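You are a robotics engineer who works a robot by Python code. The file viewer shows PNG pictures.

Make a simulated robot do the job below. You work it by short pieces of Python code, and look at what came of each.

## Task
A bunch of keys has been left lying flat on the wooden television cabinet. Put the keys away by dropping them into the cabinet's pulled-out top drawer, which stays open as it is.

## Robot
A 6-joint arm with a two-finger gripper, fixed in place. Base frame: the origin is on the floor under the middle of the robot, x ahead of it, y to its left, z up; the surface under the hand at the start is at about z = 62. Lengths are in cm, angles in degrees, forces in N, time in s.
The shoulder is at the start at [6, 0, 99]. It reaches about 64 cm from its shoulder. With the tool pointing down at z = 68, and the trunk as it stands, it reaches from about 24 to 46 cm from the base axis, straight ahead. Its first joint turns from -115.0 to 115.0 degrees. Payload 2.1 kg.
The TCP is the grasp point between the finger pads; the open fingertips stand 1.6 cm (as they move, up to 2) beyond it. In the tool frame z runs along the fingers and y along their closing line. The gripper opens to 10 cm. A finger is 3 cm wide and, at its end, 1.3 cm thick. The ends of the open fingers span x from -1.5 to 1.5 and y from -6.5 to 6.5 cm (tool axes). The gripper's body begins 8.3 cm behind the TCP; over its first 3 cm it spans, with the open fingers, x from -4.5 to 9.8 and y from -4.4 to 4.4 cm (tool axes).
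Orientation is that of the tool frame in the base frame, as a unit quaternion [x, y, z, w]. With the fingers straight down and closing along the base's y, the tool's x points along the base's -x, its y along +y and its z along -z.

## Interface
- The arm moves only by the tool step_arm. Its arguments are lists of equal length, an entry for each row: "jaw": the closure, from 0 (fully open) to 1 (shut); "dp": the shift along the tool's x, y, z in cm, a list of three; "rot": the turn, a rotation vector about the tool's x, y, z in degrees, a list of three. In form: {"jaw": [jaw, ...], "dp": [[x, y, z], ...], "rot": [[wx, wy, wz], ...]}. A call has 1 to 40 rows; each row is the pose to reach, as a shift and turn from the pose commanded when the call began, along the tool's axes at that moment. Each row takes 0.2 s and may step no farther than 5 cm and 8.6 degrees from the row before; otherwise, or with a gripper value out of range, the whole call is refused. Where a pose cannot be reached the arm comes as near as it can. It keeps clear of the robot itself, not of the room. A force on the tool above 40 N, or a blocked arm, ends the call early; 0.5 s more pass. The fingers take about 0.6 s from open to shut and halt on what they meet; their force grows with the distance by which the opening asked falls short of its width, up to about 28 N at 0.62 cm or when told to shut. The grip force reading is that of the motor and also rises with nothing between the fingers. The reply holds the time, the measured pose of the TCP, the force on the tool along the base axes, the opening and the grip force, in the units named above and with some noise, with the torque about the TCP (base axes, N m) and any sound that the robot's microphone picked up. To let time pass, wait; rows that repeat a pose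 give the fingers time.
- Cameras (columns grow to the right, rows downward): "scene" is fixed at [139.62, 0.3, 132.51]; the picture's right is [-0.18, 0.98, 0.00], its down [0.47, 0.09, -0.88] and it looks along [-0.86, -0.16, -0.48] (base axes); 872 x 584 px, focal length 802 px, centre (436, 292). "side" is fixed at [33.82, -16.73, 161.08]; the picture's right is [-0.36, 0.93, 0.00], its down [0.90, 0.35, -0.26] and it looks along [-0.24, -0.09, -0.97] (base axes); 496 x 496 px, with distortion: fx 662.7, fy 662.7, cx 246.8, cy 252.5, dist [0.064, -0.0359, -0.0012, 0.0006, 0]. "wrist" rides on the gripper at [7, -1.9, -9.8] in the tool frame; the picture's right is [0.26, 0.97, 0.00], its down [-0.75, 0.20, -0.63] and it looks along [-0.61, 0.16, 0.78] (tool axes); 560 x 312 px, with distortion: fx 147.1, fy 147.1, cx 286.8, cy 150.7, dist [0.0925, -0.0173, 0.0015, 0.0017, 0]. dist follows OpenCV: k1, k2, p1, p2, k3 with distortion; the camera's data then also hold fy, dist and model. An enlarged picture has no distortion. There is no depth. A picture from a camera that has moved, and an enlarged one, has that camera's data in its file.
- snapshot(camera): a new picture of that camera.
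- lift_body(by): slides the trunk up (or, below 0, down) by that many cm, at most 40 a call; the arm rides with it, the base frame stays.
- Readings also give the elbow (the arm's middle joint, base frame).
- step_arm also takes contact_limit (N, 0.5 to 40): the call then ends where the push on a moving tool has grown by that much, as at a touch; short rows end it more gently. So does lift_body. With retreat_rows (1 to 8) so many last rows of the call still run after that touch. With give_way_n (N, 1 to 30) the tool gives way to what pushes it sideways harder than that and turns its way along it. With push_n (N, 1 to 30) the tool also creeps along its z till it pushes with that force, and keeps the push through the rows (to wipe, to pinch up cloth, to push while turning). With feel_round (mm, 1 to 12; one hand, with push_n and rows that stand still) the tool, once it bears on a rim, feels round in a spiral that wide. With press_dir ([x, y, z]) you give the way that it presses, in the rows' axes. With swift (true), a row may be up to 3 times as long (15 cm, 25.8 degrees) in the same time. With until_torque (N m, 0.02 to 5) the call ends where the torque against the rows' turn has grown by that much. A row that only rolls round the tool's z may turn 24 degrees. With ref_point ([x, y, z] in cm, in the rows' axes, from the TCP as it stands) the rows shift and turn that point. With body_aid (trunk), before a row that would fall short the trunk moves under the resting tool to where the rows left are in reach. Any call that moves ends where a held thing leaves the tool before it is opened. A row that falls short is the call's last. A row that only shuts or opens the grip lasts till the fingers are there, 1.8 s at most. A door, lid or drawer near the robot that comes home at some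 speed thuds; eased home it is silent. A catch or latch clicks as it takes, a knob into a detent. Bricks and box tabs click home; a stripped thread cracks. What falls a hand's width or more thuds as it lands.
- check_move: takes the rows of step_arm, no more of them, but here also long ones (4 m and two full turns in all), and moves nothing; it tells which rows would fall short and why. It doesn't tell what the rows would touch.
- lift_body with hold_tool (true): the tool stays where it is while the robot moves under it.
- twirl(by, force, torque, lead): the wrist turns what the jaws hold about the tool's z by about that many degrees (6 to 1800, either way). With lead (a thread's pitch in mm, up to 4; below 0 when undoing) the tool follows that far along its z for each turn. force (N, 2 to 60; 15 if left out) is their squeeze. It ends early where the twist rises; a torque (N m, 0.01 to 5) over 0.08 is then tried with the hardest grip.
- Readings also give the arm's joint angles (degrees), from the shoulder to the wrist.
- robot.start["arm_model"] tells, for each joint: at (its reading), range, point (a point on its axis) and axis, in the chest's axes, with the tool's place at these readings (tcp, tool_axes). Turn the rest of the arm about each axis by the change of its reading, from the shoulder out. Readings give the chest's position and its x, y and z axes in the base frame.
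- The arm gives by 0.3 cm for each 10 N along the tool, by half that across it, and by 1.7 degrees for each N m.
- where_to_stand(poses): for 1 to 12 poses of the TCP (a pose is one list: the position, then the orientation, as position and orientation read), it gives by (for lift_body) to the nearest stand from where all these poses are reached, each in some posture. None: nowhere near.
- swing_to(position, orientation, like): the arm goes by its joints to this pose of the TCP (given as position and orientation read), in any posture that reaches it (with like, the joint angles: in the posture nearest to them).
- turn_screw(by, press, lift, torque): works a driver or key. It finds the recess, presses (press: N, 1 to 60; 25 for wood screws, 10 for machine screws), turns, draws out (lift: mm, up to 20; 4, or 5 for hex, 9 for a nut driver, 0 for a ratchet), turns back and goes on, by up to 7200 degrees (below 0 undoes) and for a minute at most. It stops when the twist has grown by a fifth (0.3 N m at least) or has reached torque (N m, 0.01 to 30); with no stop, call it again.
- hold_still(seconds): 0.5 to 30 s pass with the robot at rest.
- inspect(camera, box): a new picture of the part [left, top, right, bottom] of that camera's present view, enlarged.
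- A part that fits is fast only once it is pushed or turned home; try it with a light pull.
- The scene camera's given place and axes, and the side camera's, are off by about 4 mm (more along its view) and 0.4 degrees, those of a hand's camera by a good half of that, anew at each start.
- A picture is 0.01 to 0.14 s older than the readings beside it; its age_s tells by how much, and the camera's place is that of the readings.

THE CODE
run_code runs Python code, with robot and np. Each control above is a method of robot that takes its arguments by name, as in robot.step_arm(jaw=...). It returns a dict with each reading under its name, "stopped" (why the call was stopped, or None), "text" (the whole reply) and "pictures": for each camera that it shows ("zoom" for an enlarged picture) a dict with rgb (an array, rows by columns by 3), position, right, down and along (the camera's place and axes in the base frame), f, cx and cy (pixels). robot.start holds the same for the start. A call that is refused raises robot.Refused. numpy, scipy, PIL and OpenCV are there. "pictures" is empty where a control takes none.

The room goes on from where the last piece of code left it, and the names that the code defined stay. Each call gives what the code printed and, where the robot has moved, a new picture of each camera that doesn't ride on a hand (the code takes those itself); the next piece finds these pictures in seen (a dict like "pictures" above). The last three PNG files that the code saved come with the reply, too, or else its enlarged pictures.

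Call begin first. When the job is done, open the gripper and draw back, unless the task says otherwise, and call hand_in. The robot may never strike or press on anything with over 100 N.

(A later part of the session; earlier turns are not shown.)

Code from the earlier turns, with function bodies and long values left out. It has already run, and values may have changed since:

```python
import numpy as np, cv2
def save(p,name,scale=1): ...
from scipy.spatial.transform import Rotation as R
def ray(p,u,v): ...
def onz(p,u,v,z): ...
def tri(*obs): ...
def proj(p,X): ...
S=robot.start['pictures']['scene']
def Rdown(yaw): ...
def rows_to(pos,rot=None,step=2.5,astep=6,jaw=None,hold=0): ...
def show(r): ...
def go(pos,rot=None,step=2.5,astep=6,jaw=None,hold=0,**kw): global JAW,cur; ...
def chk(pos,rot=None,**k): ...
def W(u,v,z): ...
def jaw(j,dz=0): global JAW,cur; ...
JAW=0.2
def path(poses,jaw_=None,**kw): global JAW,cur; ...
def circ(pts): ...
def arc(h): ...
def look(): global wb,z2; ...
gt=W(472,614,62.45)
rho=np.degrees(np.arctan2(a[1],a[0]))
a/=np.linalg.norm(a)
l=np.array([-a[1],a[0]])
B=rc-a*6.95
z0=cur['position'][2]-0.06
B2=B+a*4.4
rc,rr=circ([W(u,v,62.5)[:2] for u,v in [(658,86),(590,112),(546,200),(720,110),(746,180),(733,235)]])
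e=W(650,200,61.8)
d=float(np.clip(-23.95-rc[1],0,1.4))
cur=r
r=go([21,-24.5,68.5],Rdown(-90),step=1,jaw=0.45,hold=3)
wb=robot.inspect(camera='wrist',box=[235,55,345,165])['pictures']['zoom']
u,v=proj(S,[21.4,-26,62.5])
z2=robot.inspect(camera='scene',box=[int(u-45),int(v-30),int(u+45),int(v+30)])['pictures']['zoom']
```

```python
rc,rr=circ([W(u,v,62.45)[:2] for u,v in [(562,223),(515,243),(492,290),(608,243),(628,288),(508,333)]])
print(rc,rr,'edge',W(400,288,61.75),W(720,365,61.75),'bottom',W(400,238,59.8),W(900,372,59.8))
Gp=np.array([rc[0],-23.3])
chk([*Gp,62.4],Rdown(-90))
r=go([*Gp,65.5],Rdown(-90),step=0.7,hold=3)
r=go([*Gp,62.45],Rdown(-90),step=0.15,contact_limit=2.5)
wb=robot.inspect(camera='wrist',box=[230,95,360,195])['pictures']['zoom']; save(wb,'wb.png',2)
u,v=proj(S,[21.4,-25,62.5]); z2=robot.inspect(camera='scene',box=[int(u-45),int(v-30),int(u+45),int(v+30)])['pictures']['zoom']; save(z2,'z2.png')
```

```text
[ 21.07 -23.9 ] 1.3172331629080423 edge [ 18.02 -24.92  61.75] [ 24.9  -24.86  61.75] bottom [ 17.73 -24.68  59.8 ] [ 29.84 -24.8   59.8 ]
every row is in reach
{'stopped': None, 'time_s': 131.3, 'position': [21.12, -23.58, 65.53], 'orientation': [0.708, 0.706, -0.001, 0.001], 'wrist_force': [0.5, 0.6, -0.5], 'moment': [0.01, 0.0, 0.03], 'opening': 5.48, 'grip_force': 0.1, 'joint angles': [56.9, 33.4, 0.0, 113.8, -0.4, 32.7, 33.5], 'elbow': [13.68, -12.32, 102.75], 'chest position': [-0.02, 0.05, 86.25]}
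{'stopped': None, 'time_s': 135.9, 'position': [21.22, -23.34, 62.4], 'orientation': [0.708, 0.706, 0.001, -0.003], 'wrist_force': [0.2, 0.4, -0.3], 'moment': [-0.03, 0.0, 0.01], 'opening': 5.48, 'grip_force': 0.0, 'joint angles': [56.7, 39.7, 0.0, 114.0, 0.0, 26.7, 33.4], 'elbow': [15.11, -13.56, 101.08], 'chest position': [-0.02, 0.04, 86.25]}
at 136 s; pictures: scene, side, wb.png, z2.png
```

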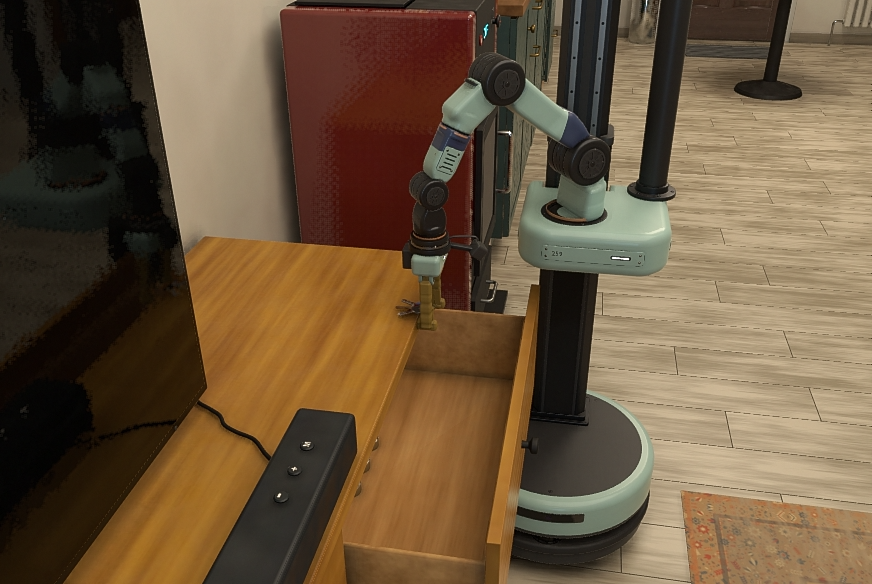

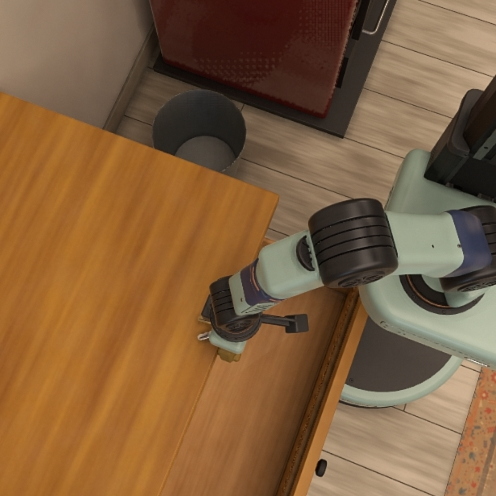

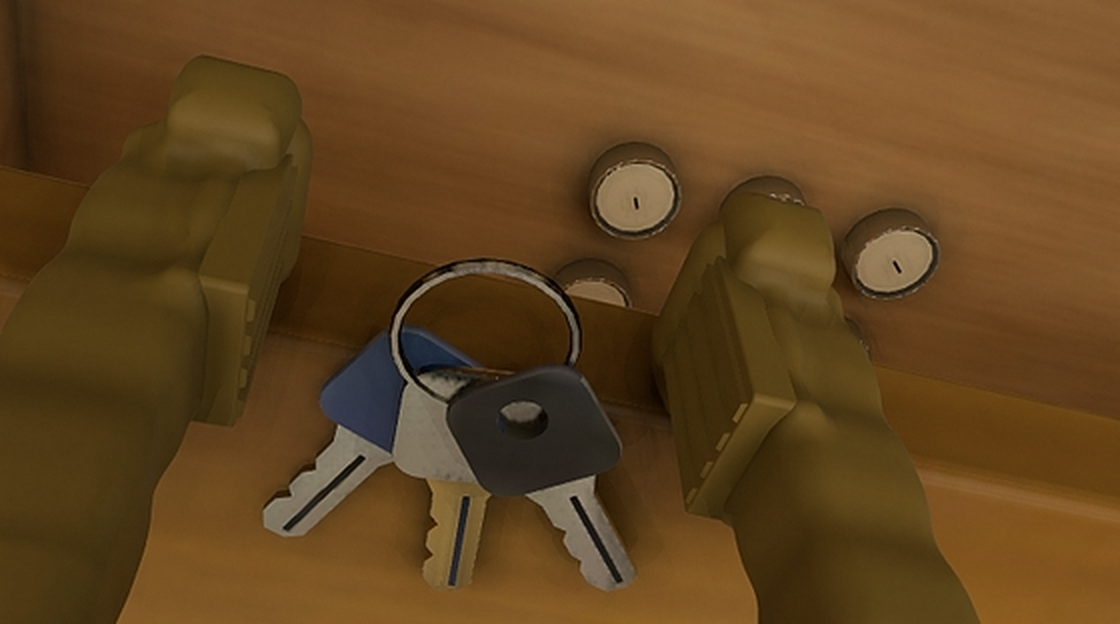

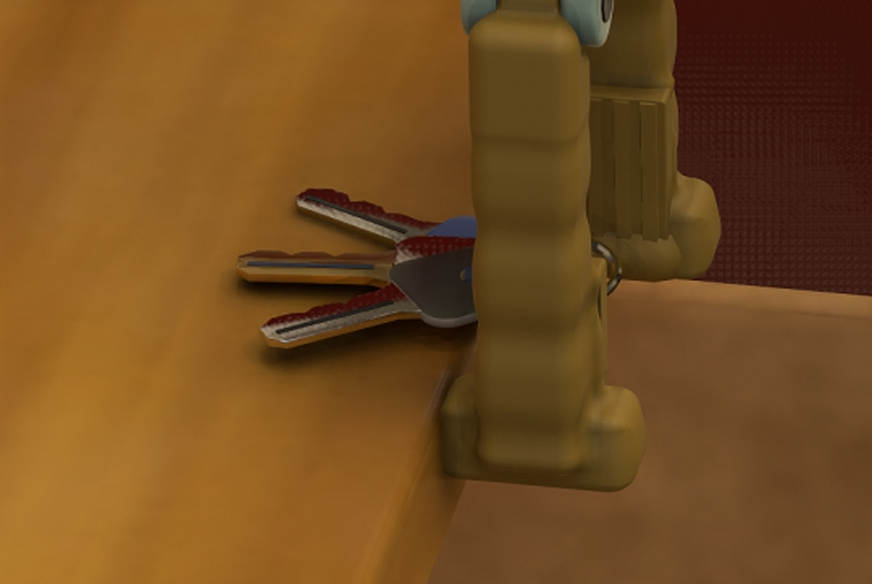

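```python
rc,rr=circ([W(u,v,62.45)[:2] for u,v in [(485,258),(415,285),(390,335),(555,283),(582,335),(415,390)]])
rel=R.from_quat(cur['orientation']).inv().apply(np.r_[rc,62.45]-cur['position']); print(rc,rr,rel)
r=robot.step_arm(jaw=[JAW]*5,dp=[[-0.05*(i+1),rel[1]*(i+1)/5,0] for i in range(5)],rot=[[0,0,0]]*5,contact_limit=1.5); cur=r; show(r)
r=jaw(0.62)
r=jaw(0.69)
wb=robot.inspect(camera='wrist',box=[230,95,360,195])['pictures']['zoom']; save(wb,'wb0.png',2)
r=jaw(0.78)
r=robot.hold_still(seconds=0.6); cur=r; show(r)
wb=robot.inspect(camera='wrist',box=[230,95,360,195])['pictures']['zoom']; save(wb,'wb.png',2)
u,v=proj(S,[21.4,-25,62.5]); z2=robot.inspect(camera='scene',box=[int(u-45),int(v-30),int(u+45),int(v+30)])['pictures']['zoom']; save(z2,'z2.png')
```

```text
[ 21.03 -23.81] 1.306018537106899 [-0.47 -0.19 -0.05]
{'stopped': "stopped in row 5: the force on the tool changed by as much as was asked; the commanded pose now lies on the row's line, as far along as the tool got", 'time_s': 137.6, 'position': [21.14, -23.22, 62.42], 'orientation': [0.707, 0.707, 0.001, -0.003], 'wrist_force': [0.9, 0.7, -0.4], 'moment': [0.02, 0.01, 0.0], 'opening': 5.48, 'grip_force': 0.1, 'joint angles': [57.1, 39.7, 0.0, 114.0, 0.0, 26.7, 33.0], 'elbow': [14.94, -13.9, 101.07], 'chest position': [-0.02, 0.06, 86.25]}
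0.62 {'stopped': None, 'position': [21.14, -23.22, 62.41], 'wrist_force': [0.0, 0.1, -0.5], 'opening': 3.75, 'grip_force': 0.0}
0.69 {'stopped': None, 'position': [21.14, -23.22, 62.41], 'wrist_force': [-0.5, 3.1, -0.4], 'opening': 3.07, 'grip_force': 0.7}
0.78 {'stopped': None, 'position': [21.15, -23.22, 62.42], 'wrist_force': [0.3, 0.6, 0.3], 'opening': 2.1, 'grip_force': 0.2}
{'stopped': None, 'time_s': 140.3, 'position': [21.14, -23.22, 62.42], 'orientation': [0.707, 0.707, 0.0, -0.004], 'wrist_force': [-0.6, 1.9, 0.8], 'moment': [-0.08, -0.04, 0.06], 'opening': 2.18, 'grip_force': 0.1, 'joint angles': [57.1, 39.9, 0.0, 113.6, 0.0, 27.0, 32.9], 'elbow': [14.81, -13.8, 101.12], 'chest position': [-0.07, 0.06, 86.14]}
at 140 s; pictures: scene, side, wb0.png, wb.png, z2.png
```

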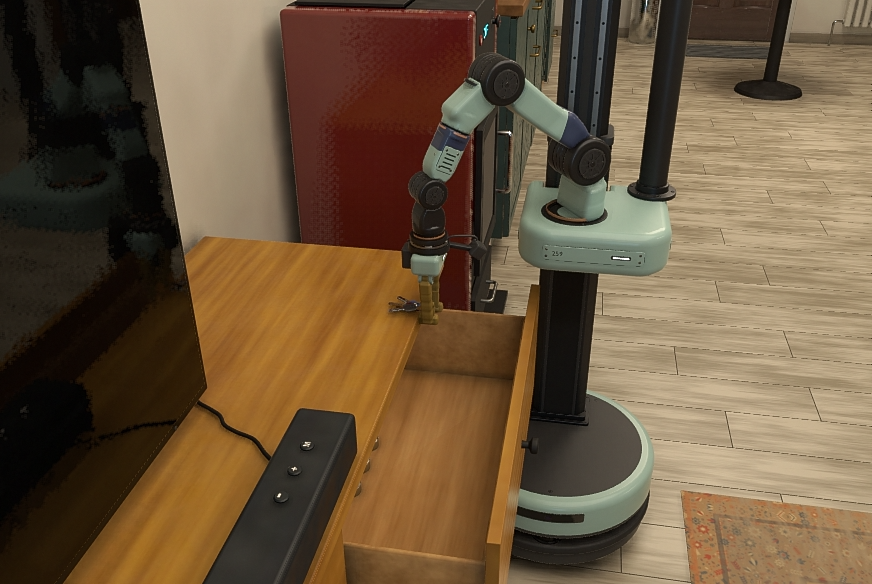

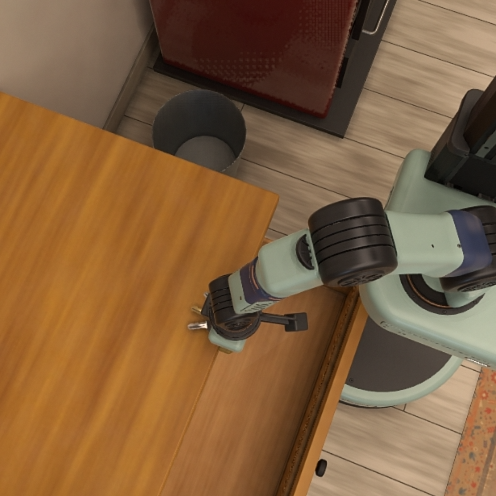

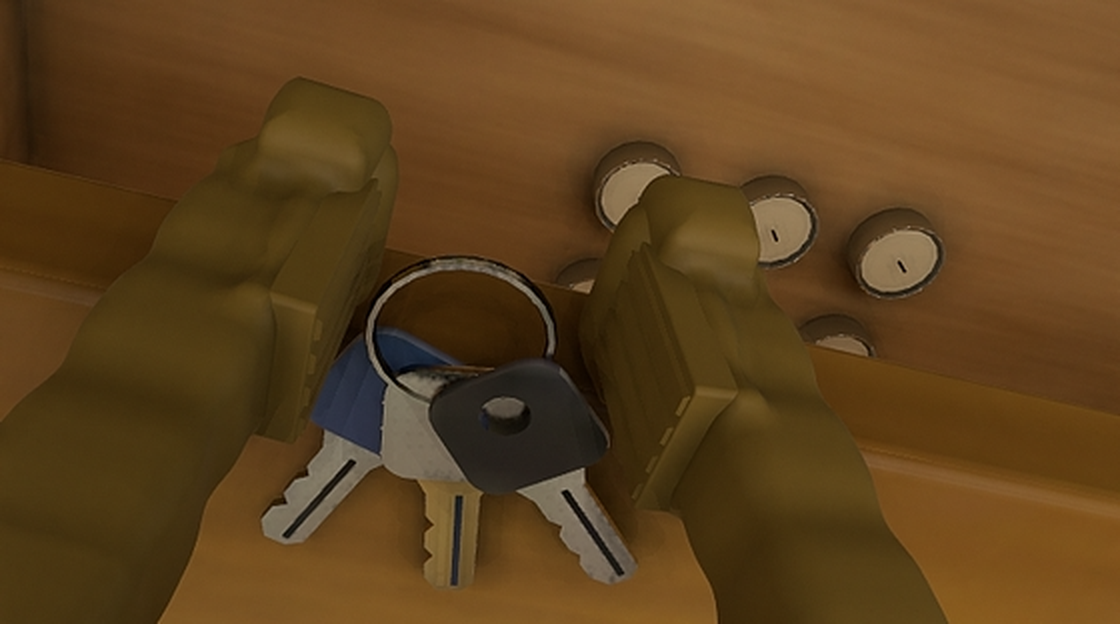

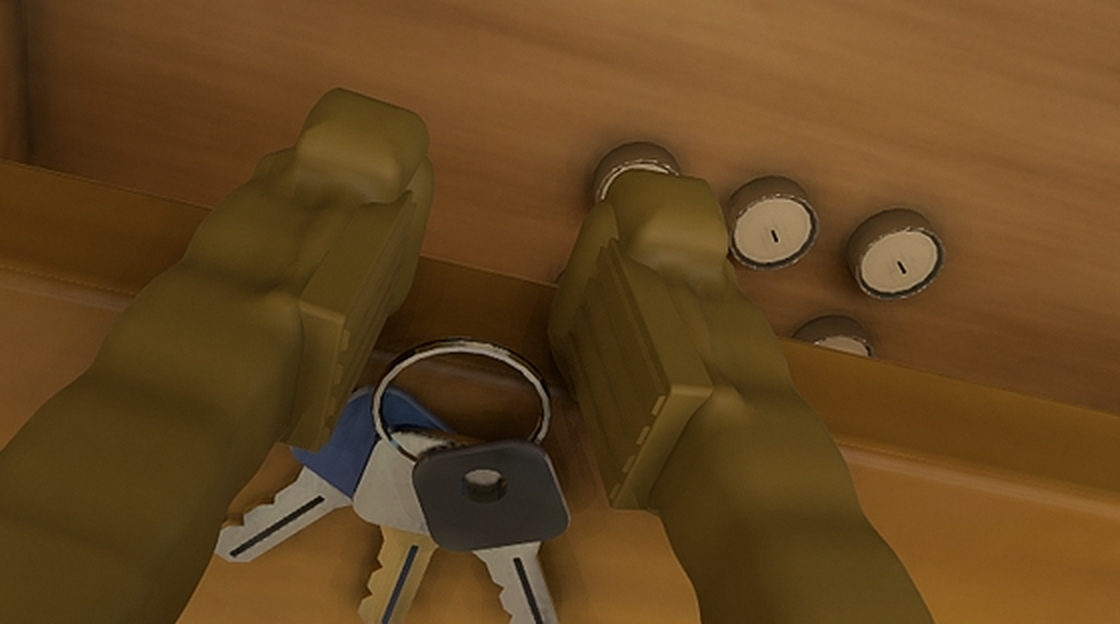

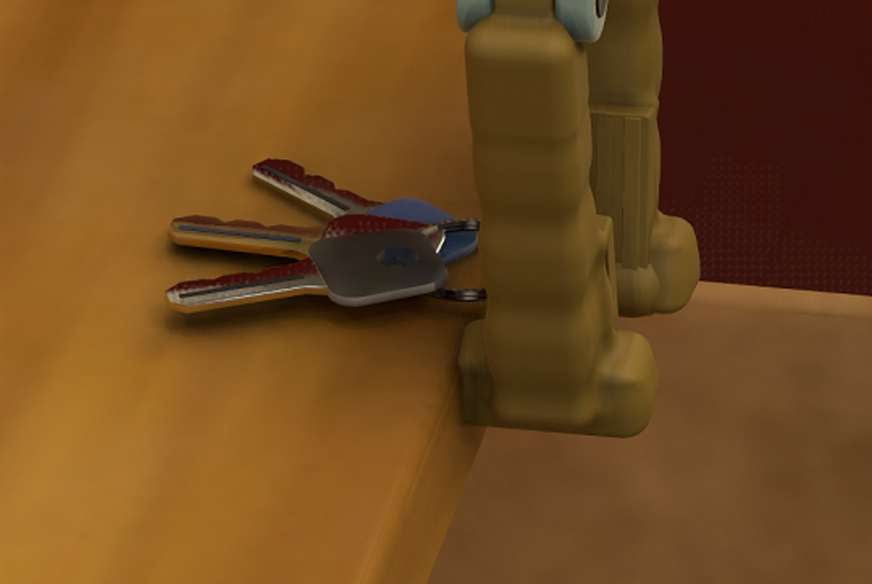

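```python
r=robot.step_arm(jaw=[JAW]*7,dp=[[0.4,0,0],[0.8,0,0],[1.0,0,-1],[1.0,0,-2],[1.0,0,-3.5],[0.5,0,-5],[0,0,-6]],rot=[[0,0,0]]*7); cur=r; show(r)
r=go([21,-25.5,68.5],Rdown(-90),step=1,jaw=0.45,hold=3)
wb=robot.inspect(camera='wrist',box=[235,55,345,165])['pictures']['zoom']; save(wb,'wb.png',2)
u,v=proj(S,[21.4,-26,62.5]); z2=robot.inspect(camera='scene',box=[int(u-45),int(v-30),int(u+45),int(v+30)])['pictures']['zoom']; save(z2,'z2.png')
```

```text
{'stopped': None, 'time_s': 142.2, 'position': [21.11, -23.42, 68.3], 'orientation': [0.707, 0.708, 0.002, -0.004], 'wrist_force': [0.8, 0.4, 0.0], 'moment': [0.02, 0.0, -0.03], 'opening': 2.22, 'grip_force': 0.1, 'joint angles': [57.3, 28.1, 0.0, 112.7, 0.1, 39.6, 32.7], 'elbow': [13.09, -11.18, 103.94], 'chest position': [-0.07, 0.02, 86.14]}
{'stopped': None, 'time_s': 143.4, 'position': [20.98, -25.49, 68.39], 'orientation': [0.707, 0.707, -0.002, 0.0], 'wrist_force': [-0.3, 0.0, 0.6], 'moment': [-0.02, 0.02, 0.02], 'opening': 5.53, 'grip_force': 0.1, 'joint angles': [59.4, 30.9, 0.0, 107.2, -0.2, 41.9, 30.7], 'elbow': [12.56, -12.06, 103.45], 'chest position': [-0.07, 0.02, 86.14]}
at 143 s; pictures: scene, side, wb.png, z2.png
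```

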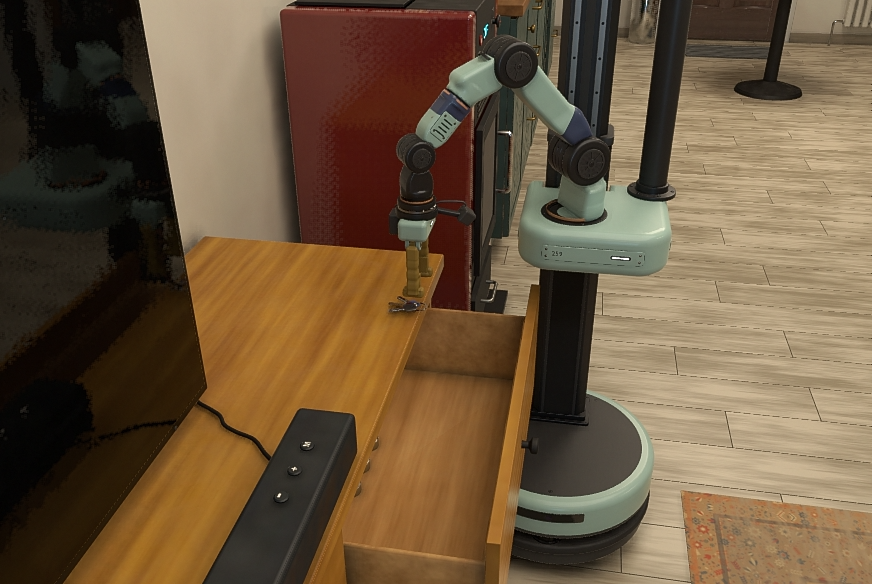

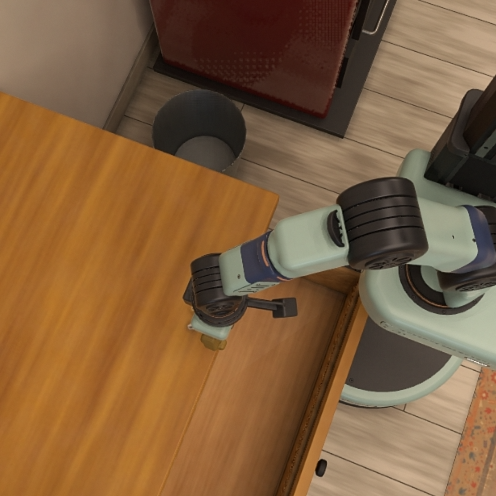

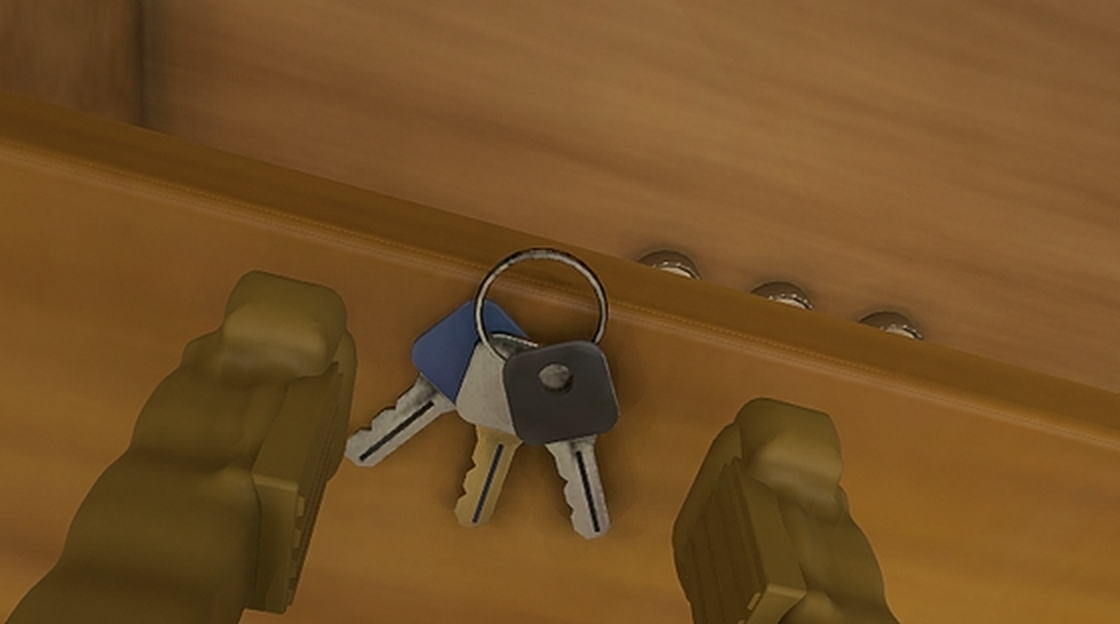

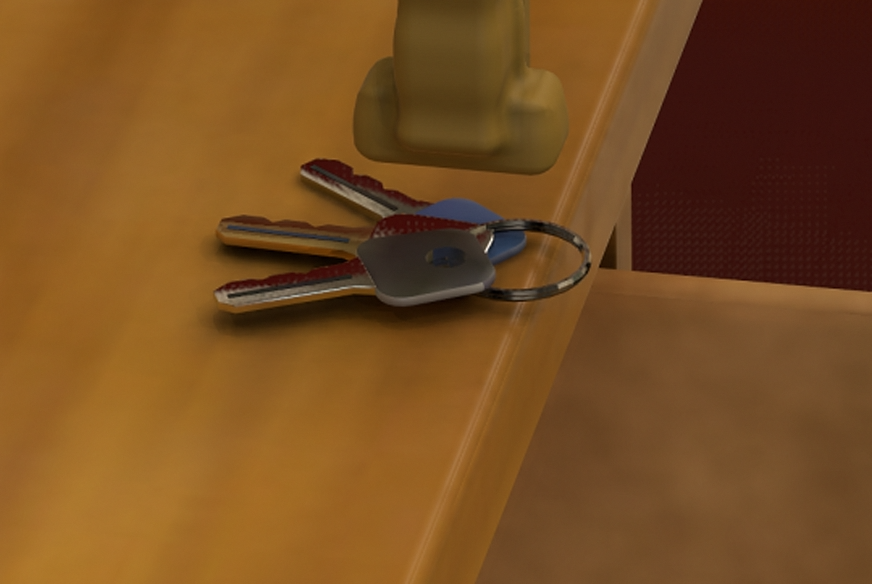

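```python
rc,rr=circ([W(u,v,62.45)[:2] for u,v in [(545,247),(498,266),(475,310),(590,266),(608,310),(490,350)]])
gt=W(468,526,62.45); dt=W(594,539,62.7); bt=W(353,460,62.2)
a=rc-(dt+bt)[:2]/2; rho=np.degrees(np.arctan2(a[1],a[0])); a/=np.linalg.norm(a)
print(rc,rr,gt,rho,np.linalg.norm((dt-bt)[:2]))
B=rc+a*1.3
r=go([*B,66],Rdown(rho-180),step=0.8,jaw=0.69,hold=3)
r=go([*B,64.05],Rdown(rho-180),step=0.12,contact_limit=2.5)
wb=robot.inspect(camera='wrist',box=[230,95,360,195])['pictures']['zoom']; save(wb,'wb0.png',2)
B2=B-a*4.0
r=go([*B2,64.02],Rdown(rho-180),step=0.25,contact_limit=8)
def look2():
    global wb,z2
    wb=robot.inspect(camera='wrist',box=[230,105,360,205])['pictures']['zoom']; save(wb,'wb.png',2)
    p=np.array(cur['position'])+R.from_quat(cur['orientation']).apply([-2,0,0])
    u,v=proj(S,p); z2=robot.inspect(camera='scene',box=[int(u-50),int(v-30),int(u+50),int(v+37)])['pictures']['zoom']; save(z2,'z2.png')
look2()
```

```text
[ 20.84 -25.33] 1.3001256176778901 [ 20.52 -30.88  62.45] 86.43014633992132 5.765870770597867
{'stopped': None, 'time_s': 144.9, 'position': [20.87, -24.03, 66.04], 'orientation': [0.727, 0.686, 0.002, 0.003], 'wrist_force': [-0.5, -0.1, -0.9], 'moment': [-0.01, 0.04, 0.02], 'opening': 3.13, 'grip_force': 0.0, 'joint angles': [58.3, 32.5, 0.0, 113.1, 0.5, 34.0, 34.6], 'elbow': [13.59, -11.84, 102.88], 'chest position': [-0.07, 0.02, 86.14]}
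{'stopped': None, 'time_s': 148.9, 'position': [21.0, -24.05, 64.19], 'orientation': [0.73, 0.683, -0.001, 0.001], 'wrist_force': [0.3, -0.1, -0.8], 'moment': [0.0, -0.02, -0.01], 'opening': 3.13, 'grip_force': 0.0, 'joint angles': [57.8, 36.6, 0.0, 112.8, -0.4, 30.5, 36.3], 'elbow': [14.48, -13.04, 102.05], 'chest position': [-0.07, 0.02, 86.14]}
{'stopped': None, 'time_s': 152.6, 'position': [20.66, -27.77, 64.12], 'orientation': [0.729, 0.684, 0.0, -0.004], 'wrist_force': [-0.3, -0.1, 3.1], 'moment': [0.0, 0.1, 0.01], 'opening': 3.13, 'grip_force': 0.1, 'joint angles': [62.1, 42.8, 0.0, 99.5, -0.3, 38.2, 31.9], 'elbow': [14.07, -15.2, 100.27], 'chest position': [-0.09, 0.06, 86.14]}
at 153 s; pictures: scene, side, wb0.png, wb.png, z2.png
```

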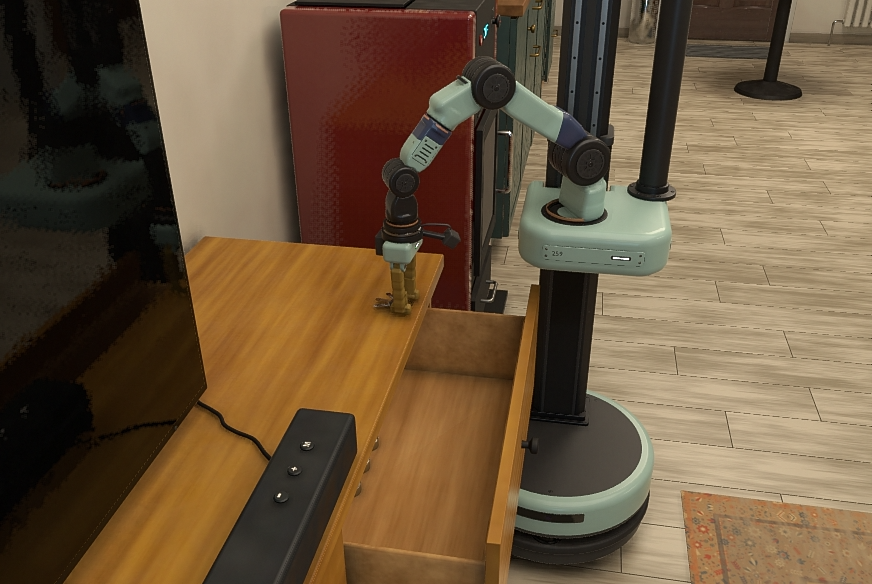

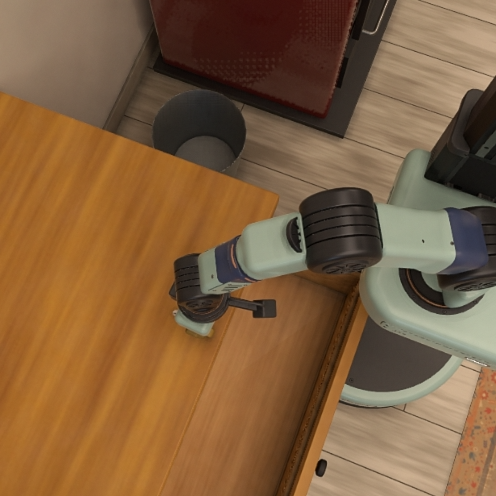

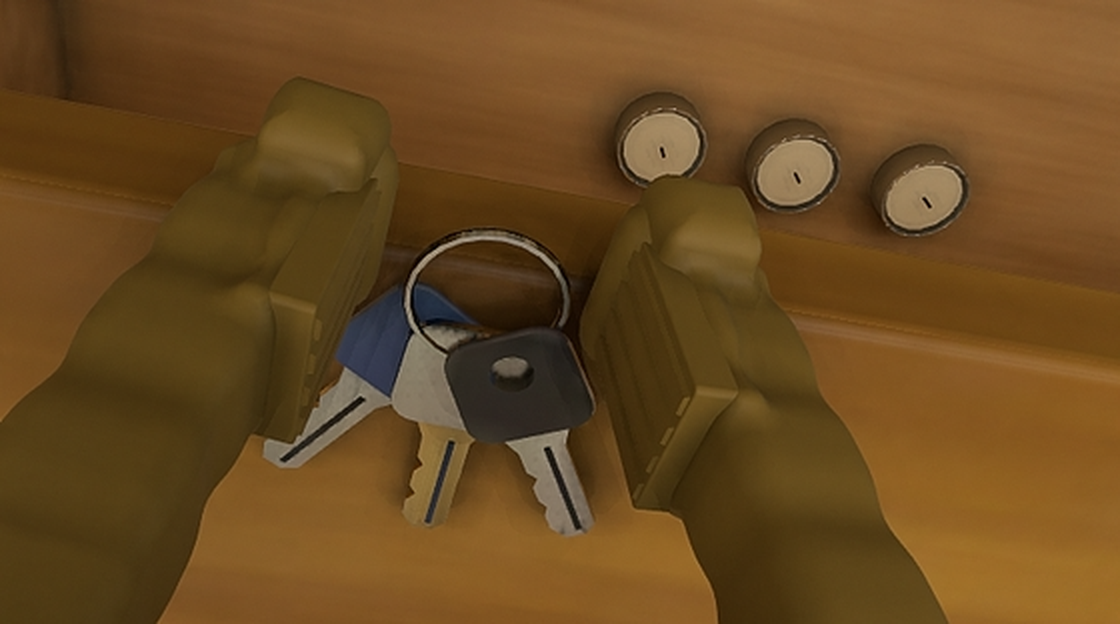

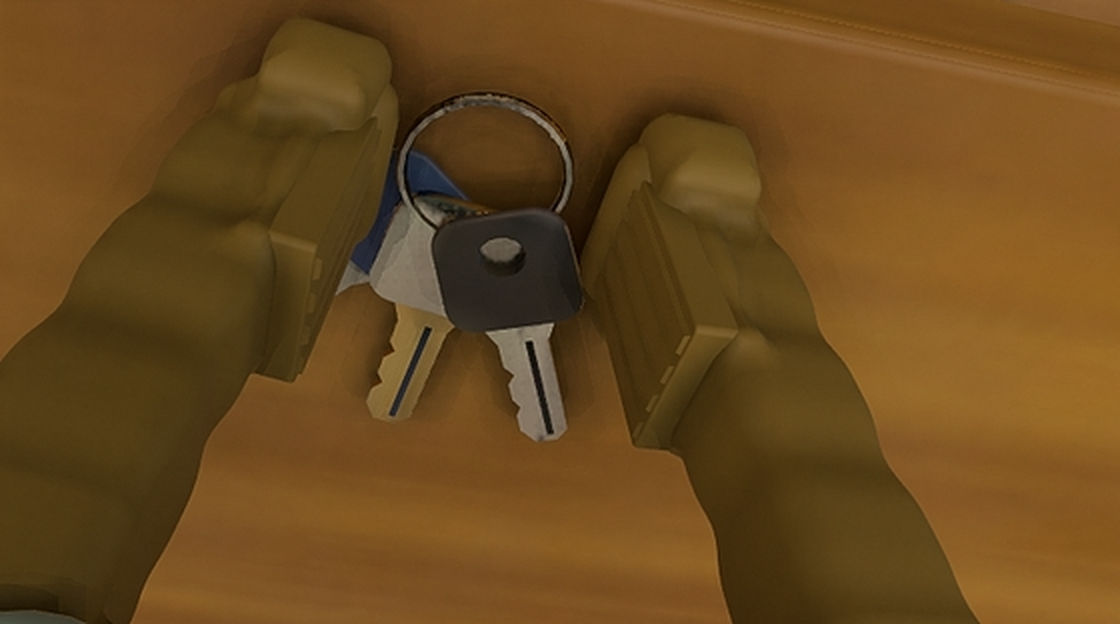

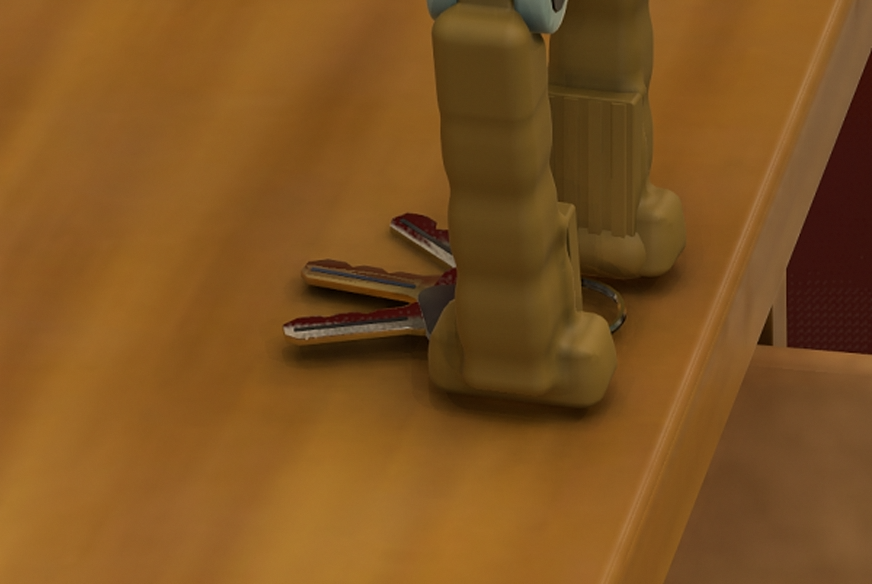

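```python
ZP=64.06; L=2.3; RAD=4.5
h0=rho-180   # heading of the blades; tool yaw equals it
p=np.array(cur['position'][:2]); com=p+L*np.array([np.cos(np.radians(h0)),np.sin(np.radians(h0))])
C=com+RAD*np.array([-np.sin(np.radians(h0)),np.cos(np.radians(h0))])
def arc(h):
    hr=np.radians(h); c=C+RAD*np.array([np.sin(hr),-np.cos(hr)])
    return ([*(c-L*np.array([np.cos(hr),np.sin(hr)])),ZP],Rdown(h))
print(arc(90)[0])
r=path([arc(h) for h in np.linspace(h0+3,-35,20)],contact_limit=12)
look2()
```

```text
[np.float64(29.508057913330177), np.float64(-32.64573142666831), 64.06]
{'stopped': None, 'time_s': 157.1, 'position': [20.5, -32.88, 64.12], 'orientation': [0.3, 0.954, -0.002, 0.004], 'wrist_force': [-1.0, 0.7, 1.7], 'moment': [-0.03, 0.02, -0.06], 'opening': 3.13, 'grip_force': 0.0, 'joint angles': [66.3, 51.4, 0.0, 81.1, 0.2, 47.1, -31.6], 'elbow': [13.62, -17.21, 97.67], 'chest position': [-0.09, 0.04, 86.14]}
at 157 s; pictures: scene, side, wb.png, z2.png
```

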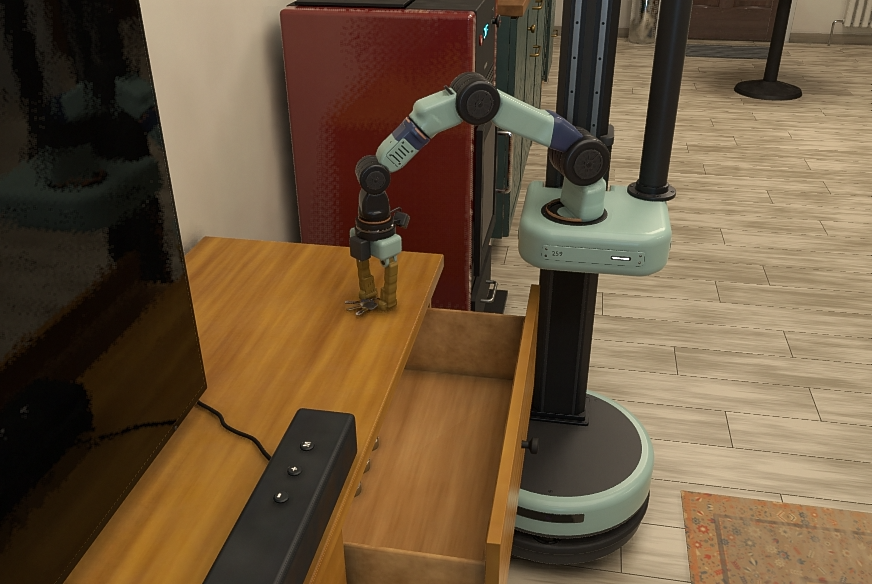

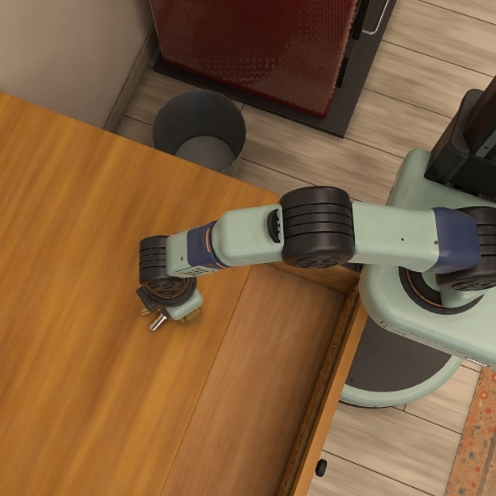

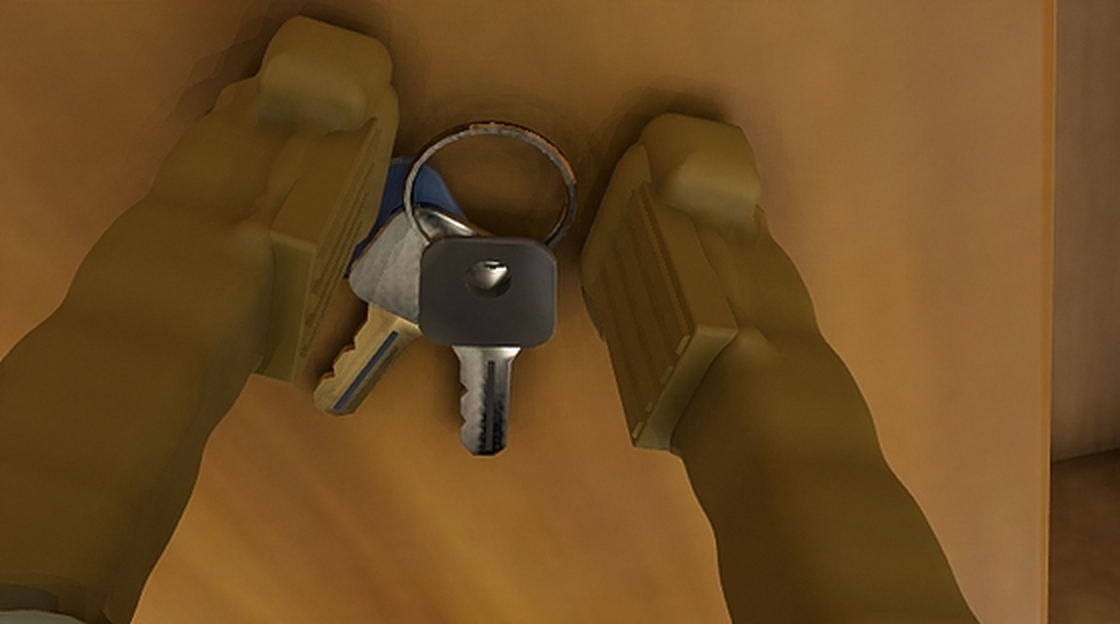

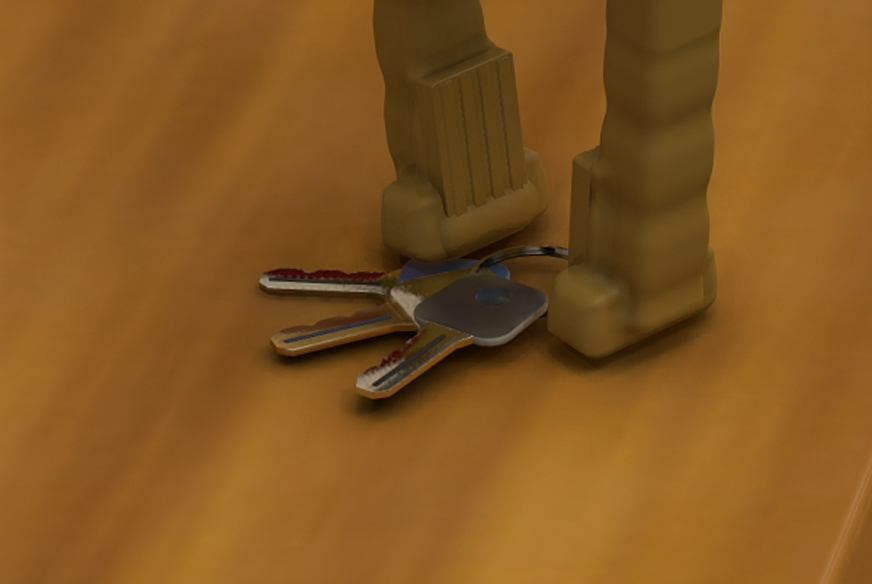

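```python
r=path([arc(h) for h in np.linspace(-32,30,21)],contact_limit=12)
look2()
```

```text
{'stopped': None, 'time_s': 161.6, 'position': [25.36, -35.47, 64.12], 'orientation': [-0.257, 0.966, 0.001, 0.002], 'wrist_force': [-1.4, -0.5, 4.8], 'moment': [-0.12, -0.02, -0.07], 'opening': 3.07, 'grip_force': 0.1, 'joint angles': [61.6, 65.4, 0.0, 51.6, 0.2, 63.1, -91.3], 'elbow': [15.85, -18.62, 92.79], 'chest position': [-0.11, 0.04, 86.14]}
at 162 s; pictures: scene, side, wb.png, z2.png
```

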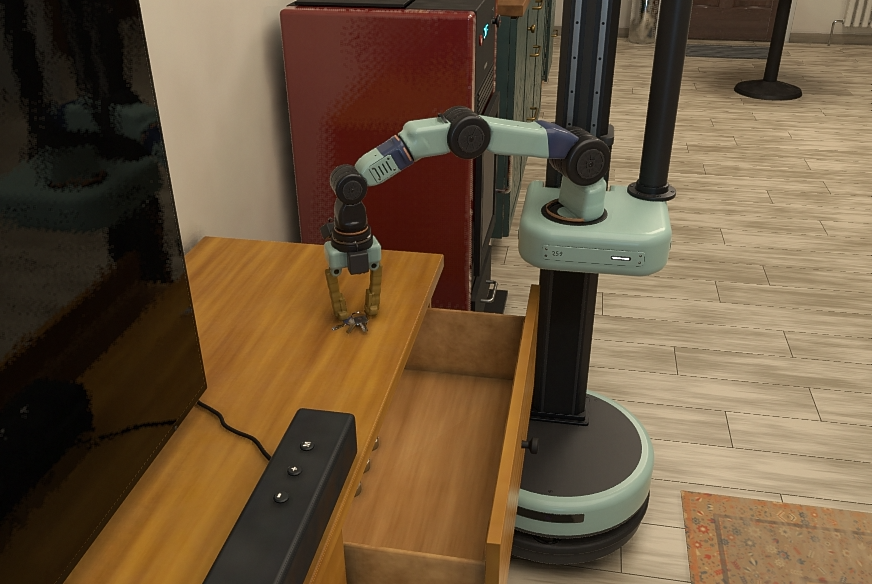

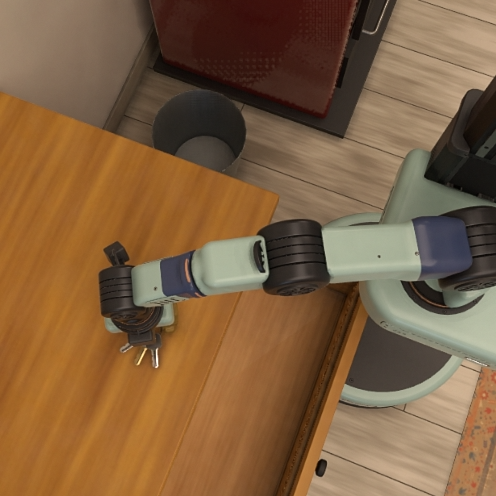

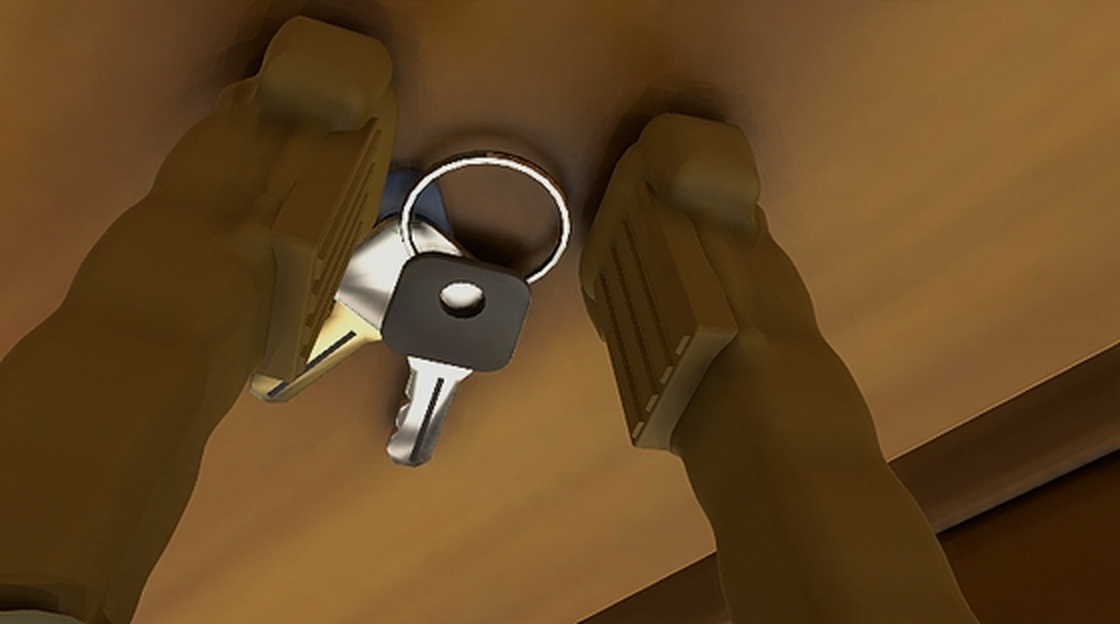

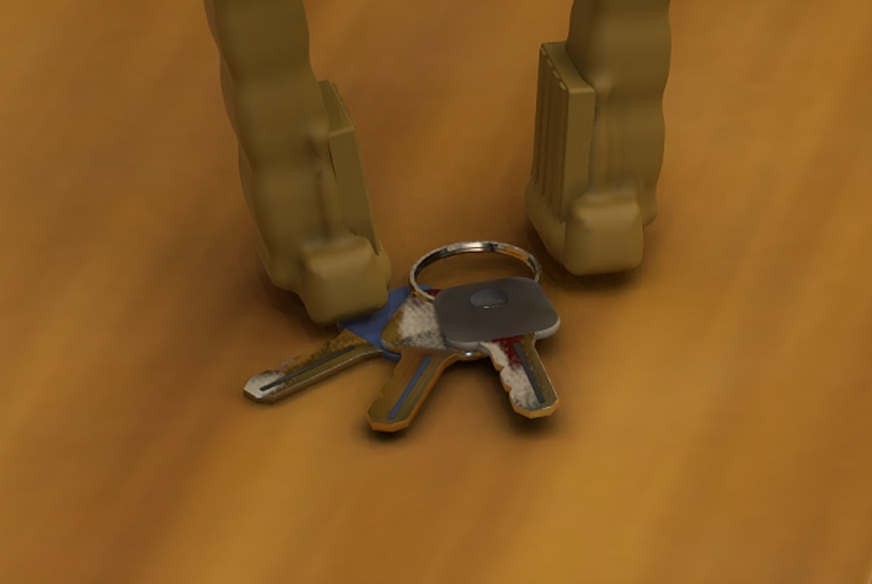

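```python
p=np.array(cur['position'])
r=path([([p[0],p[1],z],Rdown(30)) for z in (64.5,65.1,66,67,68)])
r=go([27,-35.5,68],Rdown(0),step=1,jaw=0.4,hold=3)
wb=robot.inspect(camera='wrist',box=[235,65,345,165])['pictures']['zoom']; save(wb,'wb.png',2)
```

```text
{'stopped': None, 'time_s': 163.0, 'position': [25.5, -35.56, 67.65], 'orientation': [-0.261, 0.965, 0.001, -0.003], 'wrist_force': [-0.8, 0.0, -0.3], 'moment': [-0.06, 0.01, -0.03], 'opening': 3.12, 'grip_force': 0.2, 'joint angles': [61.1, 61.0, 0.0, 49.7, -0.3, 69.4, -91.2], 'elbow': [15.63, -17.81, 94.07], 'chest position': [-0.07, 0.02, 86.14]}
{'stopped': None, 'time_s': 164.9, 'position': [26.91, -35.36, 68.14], 'orientation': [0.0, 1.0, 0.001, 0.0], 'wrist_force': [-0.3, -0.2, 0.3], 'moment': [0.0, 0.03, 0.0], 'opening': 6.0, 'grip_force': 0.0, 'joint angles': [59.5, 64.0, 0.0, 43.0, 0.1, 73.1, -59.5], 'elbow': [16.98, -18.08, 93.17], 'chest position': [-0.07, 0.01, 86.14]}
at 165 s; pictures: scene, side, wb.png
```

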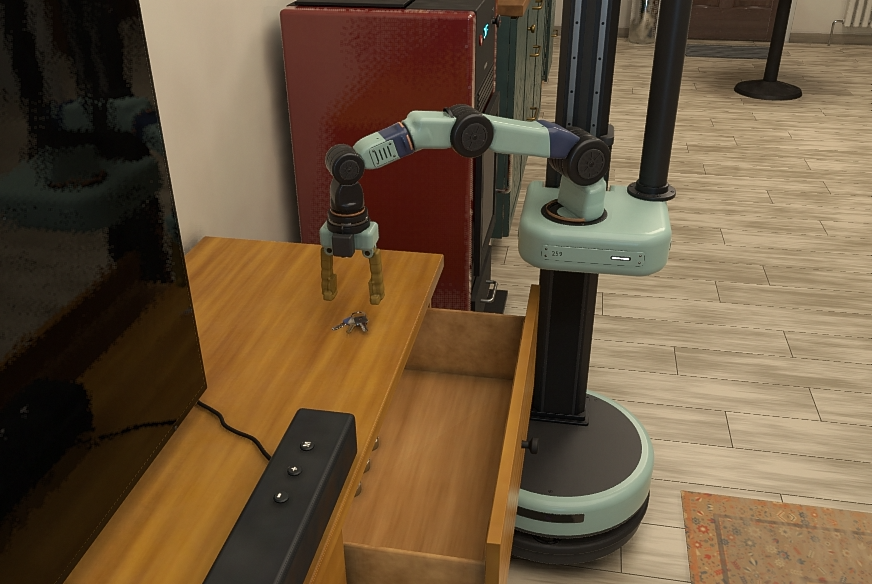

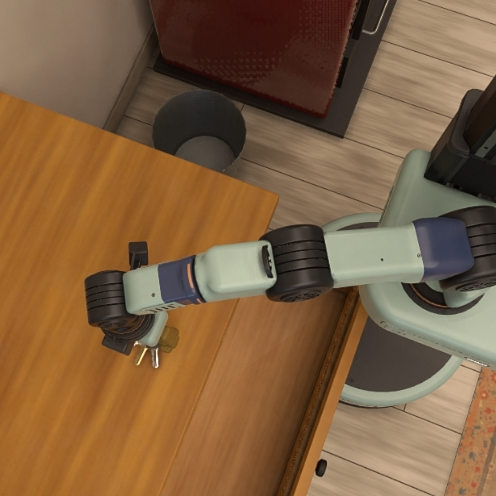

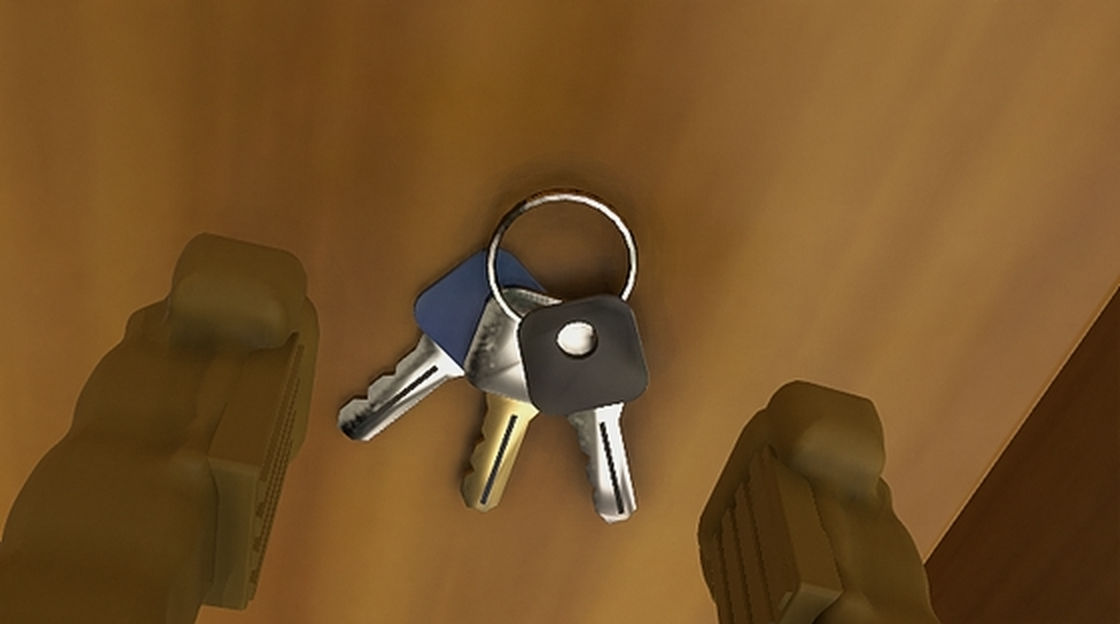

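```python
rc,rr=circ([W(u,v,62.45)[:2] for u,v in [(565,187),(512,208),(487,262),(620,210),(638,260),(503,305)]])
gt=W(478,512,62.45); dt=W(616,522,62.7); bt=W(347,434,62.2)
b=(dt+bt)[:2]/2-rc; hb=np.degrees(np.arctan2(b[1],b[0])); b/=np.linalg.norm(b)
print(rc,rr,hb)
H0=rc+b*1.7
r=go([*H0,66],Rdown(hb),step=0.8,jaw=0.79,hold=3)
r=go([*H0,64.0],Rdown(hb),step=0.1,contact_limit=4)
zc=cur['position'][2]
look2(); save(wb,'wb0.png',2)
n=16
poses=[([*(H0+np.array([-1,1.5])*(i+1)/n),zc-0.1],Rdown(hb+48*(i+1)/n)) for i in range(n)]
r=path(poses,contact_limit=12)
look2()
```

```text
[ 26.05 -35.15] 1.3036866796404394 -3.6164120271834292
{'stopped': None, 'time_s': 166.2, 'position': [27.79, -35.23, 65.9], 'orientation': [0.032, 1.0, -0.001, 0.0], 'wrist_force': [-0.5, -0.3, 1.5], 'moment': [-0.01, 0.03, -0.02], 'opening': 2.12, 'grip_force': 0.1, 'joint angles': [58.3, 67.3, 0.0, 42.3, -0.1, 70.3, -54.6], 'elbow': [17.13, -18.3, 91.99], 'chest position': [-0.07, 0.01, 86.14]}
{'stopped': "stopped in row 20: the force on the tool changed by as much as was asked; the commanded pose now lies on the row's line, as far along as the tool got", 'time_s': 170.8, 'position': [27.56, -35.28, 64.43], 'orientation': [0.032, 1.0, 0.0, 0.0], 'wrist_force': [0.9, -0.1, 0.9], 'moment': [-0.01, 0.02, -0.01], 'opening': 2.12, 'grip_force': 0.1, 'joint angles': [58.5, 69.6, 0.0, 41.8, -0.1, 68.6, -54.8], 'elbow': [17.39, -18.17, 90.85], 'chest position': [-0.08, 0.03, 86.14]}
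{'stopped': None, 'time_s': 174.4, 'position': [26.8, -33.77, 64.39], 'orientation': [-0.38, 0.925, 0.001, 0.001], 'wrist_force': [1.2, 0.0, 3.7], 'moment': [-0.02, 0.05, 0.02], 'opening': 2.12, 'grip_force': 0.0, 'joint angles': [58.4, 62.3, 0.0, 57.3, 0.2, 60.5, -103.2], 'elbow': [16.74, -17.72, 93.82], 'chest position': [-0.08, 0.04, 86.14]}
at 174 s; pictures: scene, side, wb0.png, wb.png, z2.png
```

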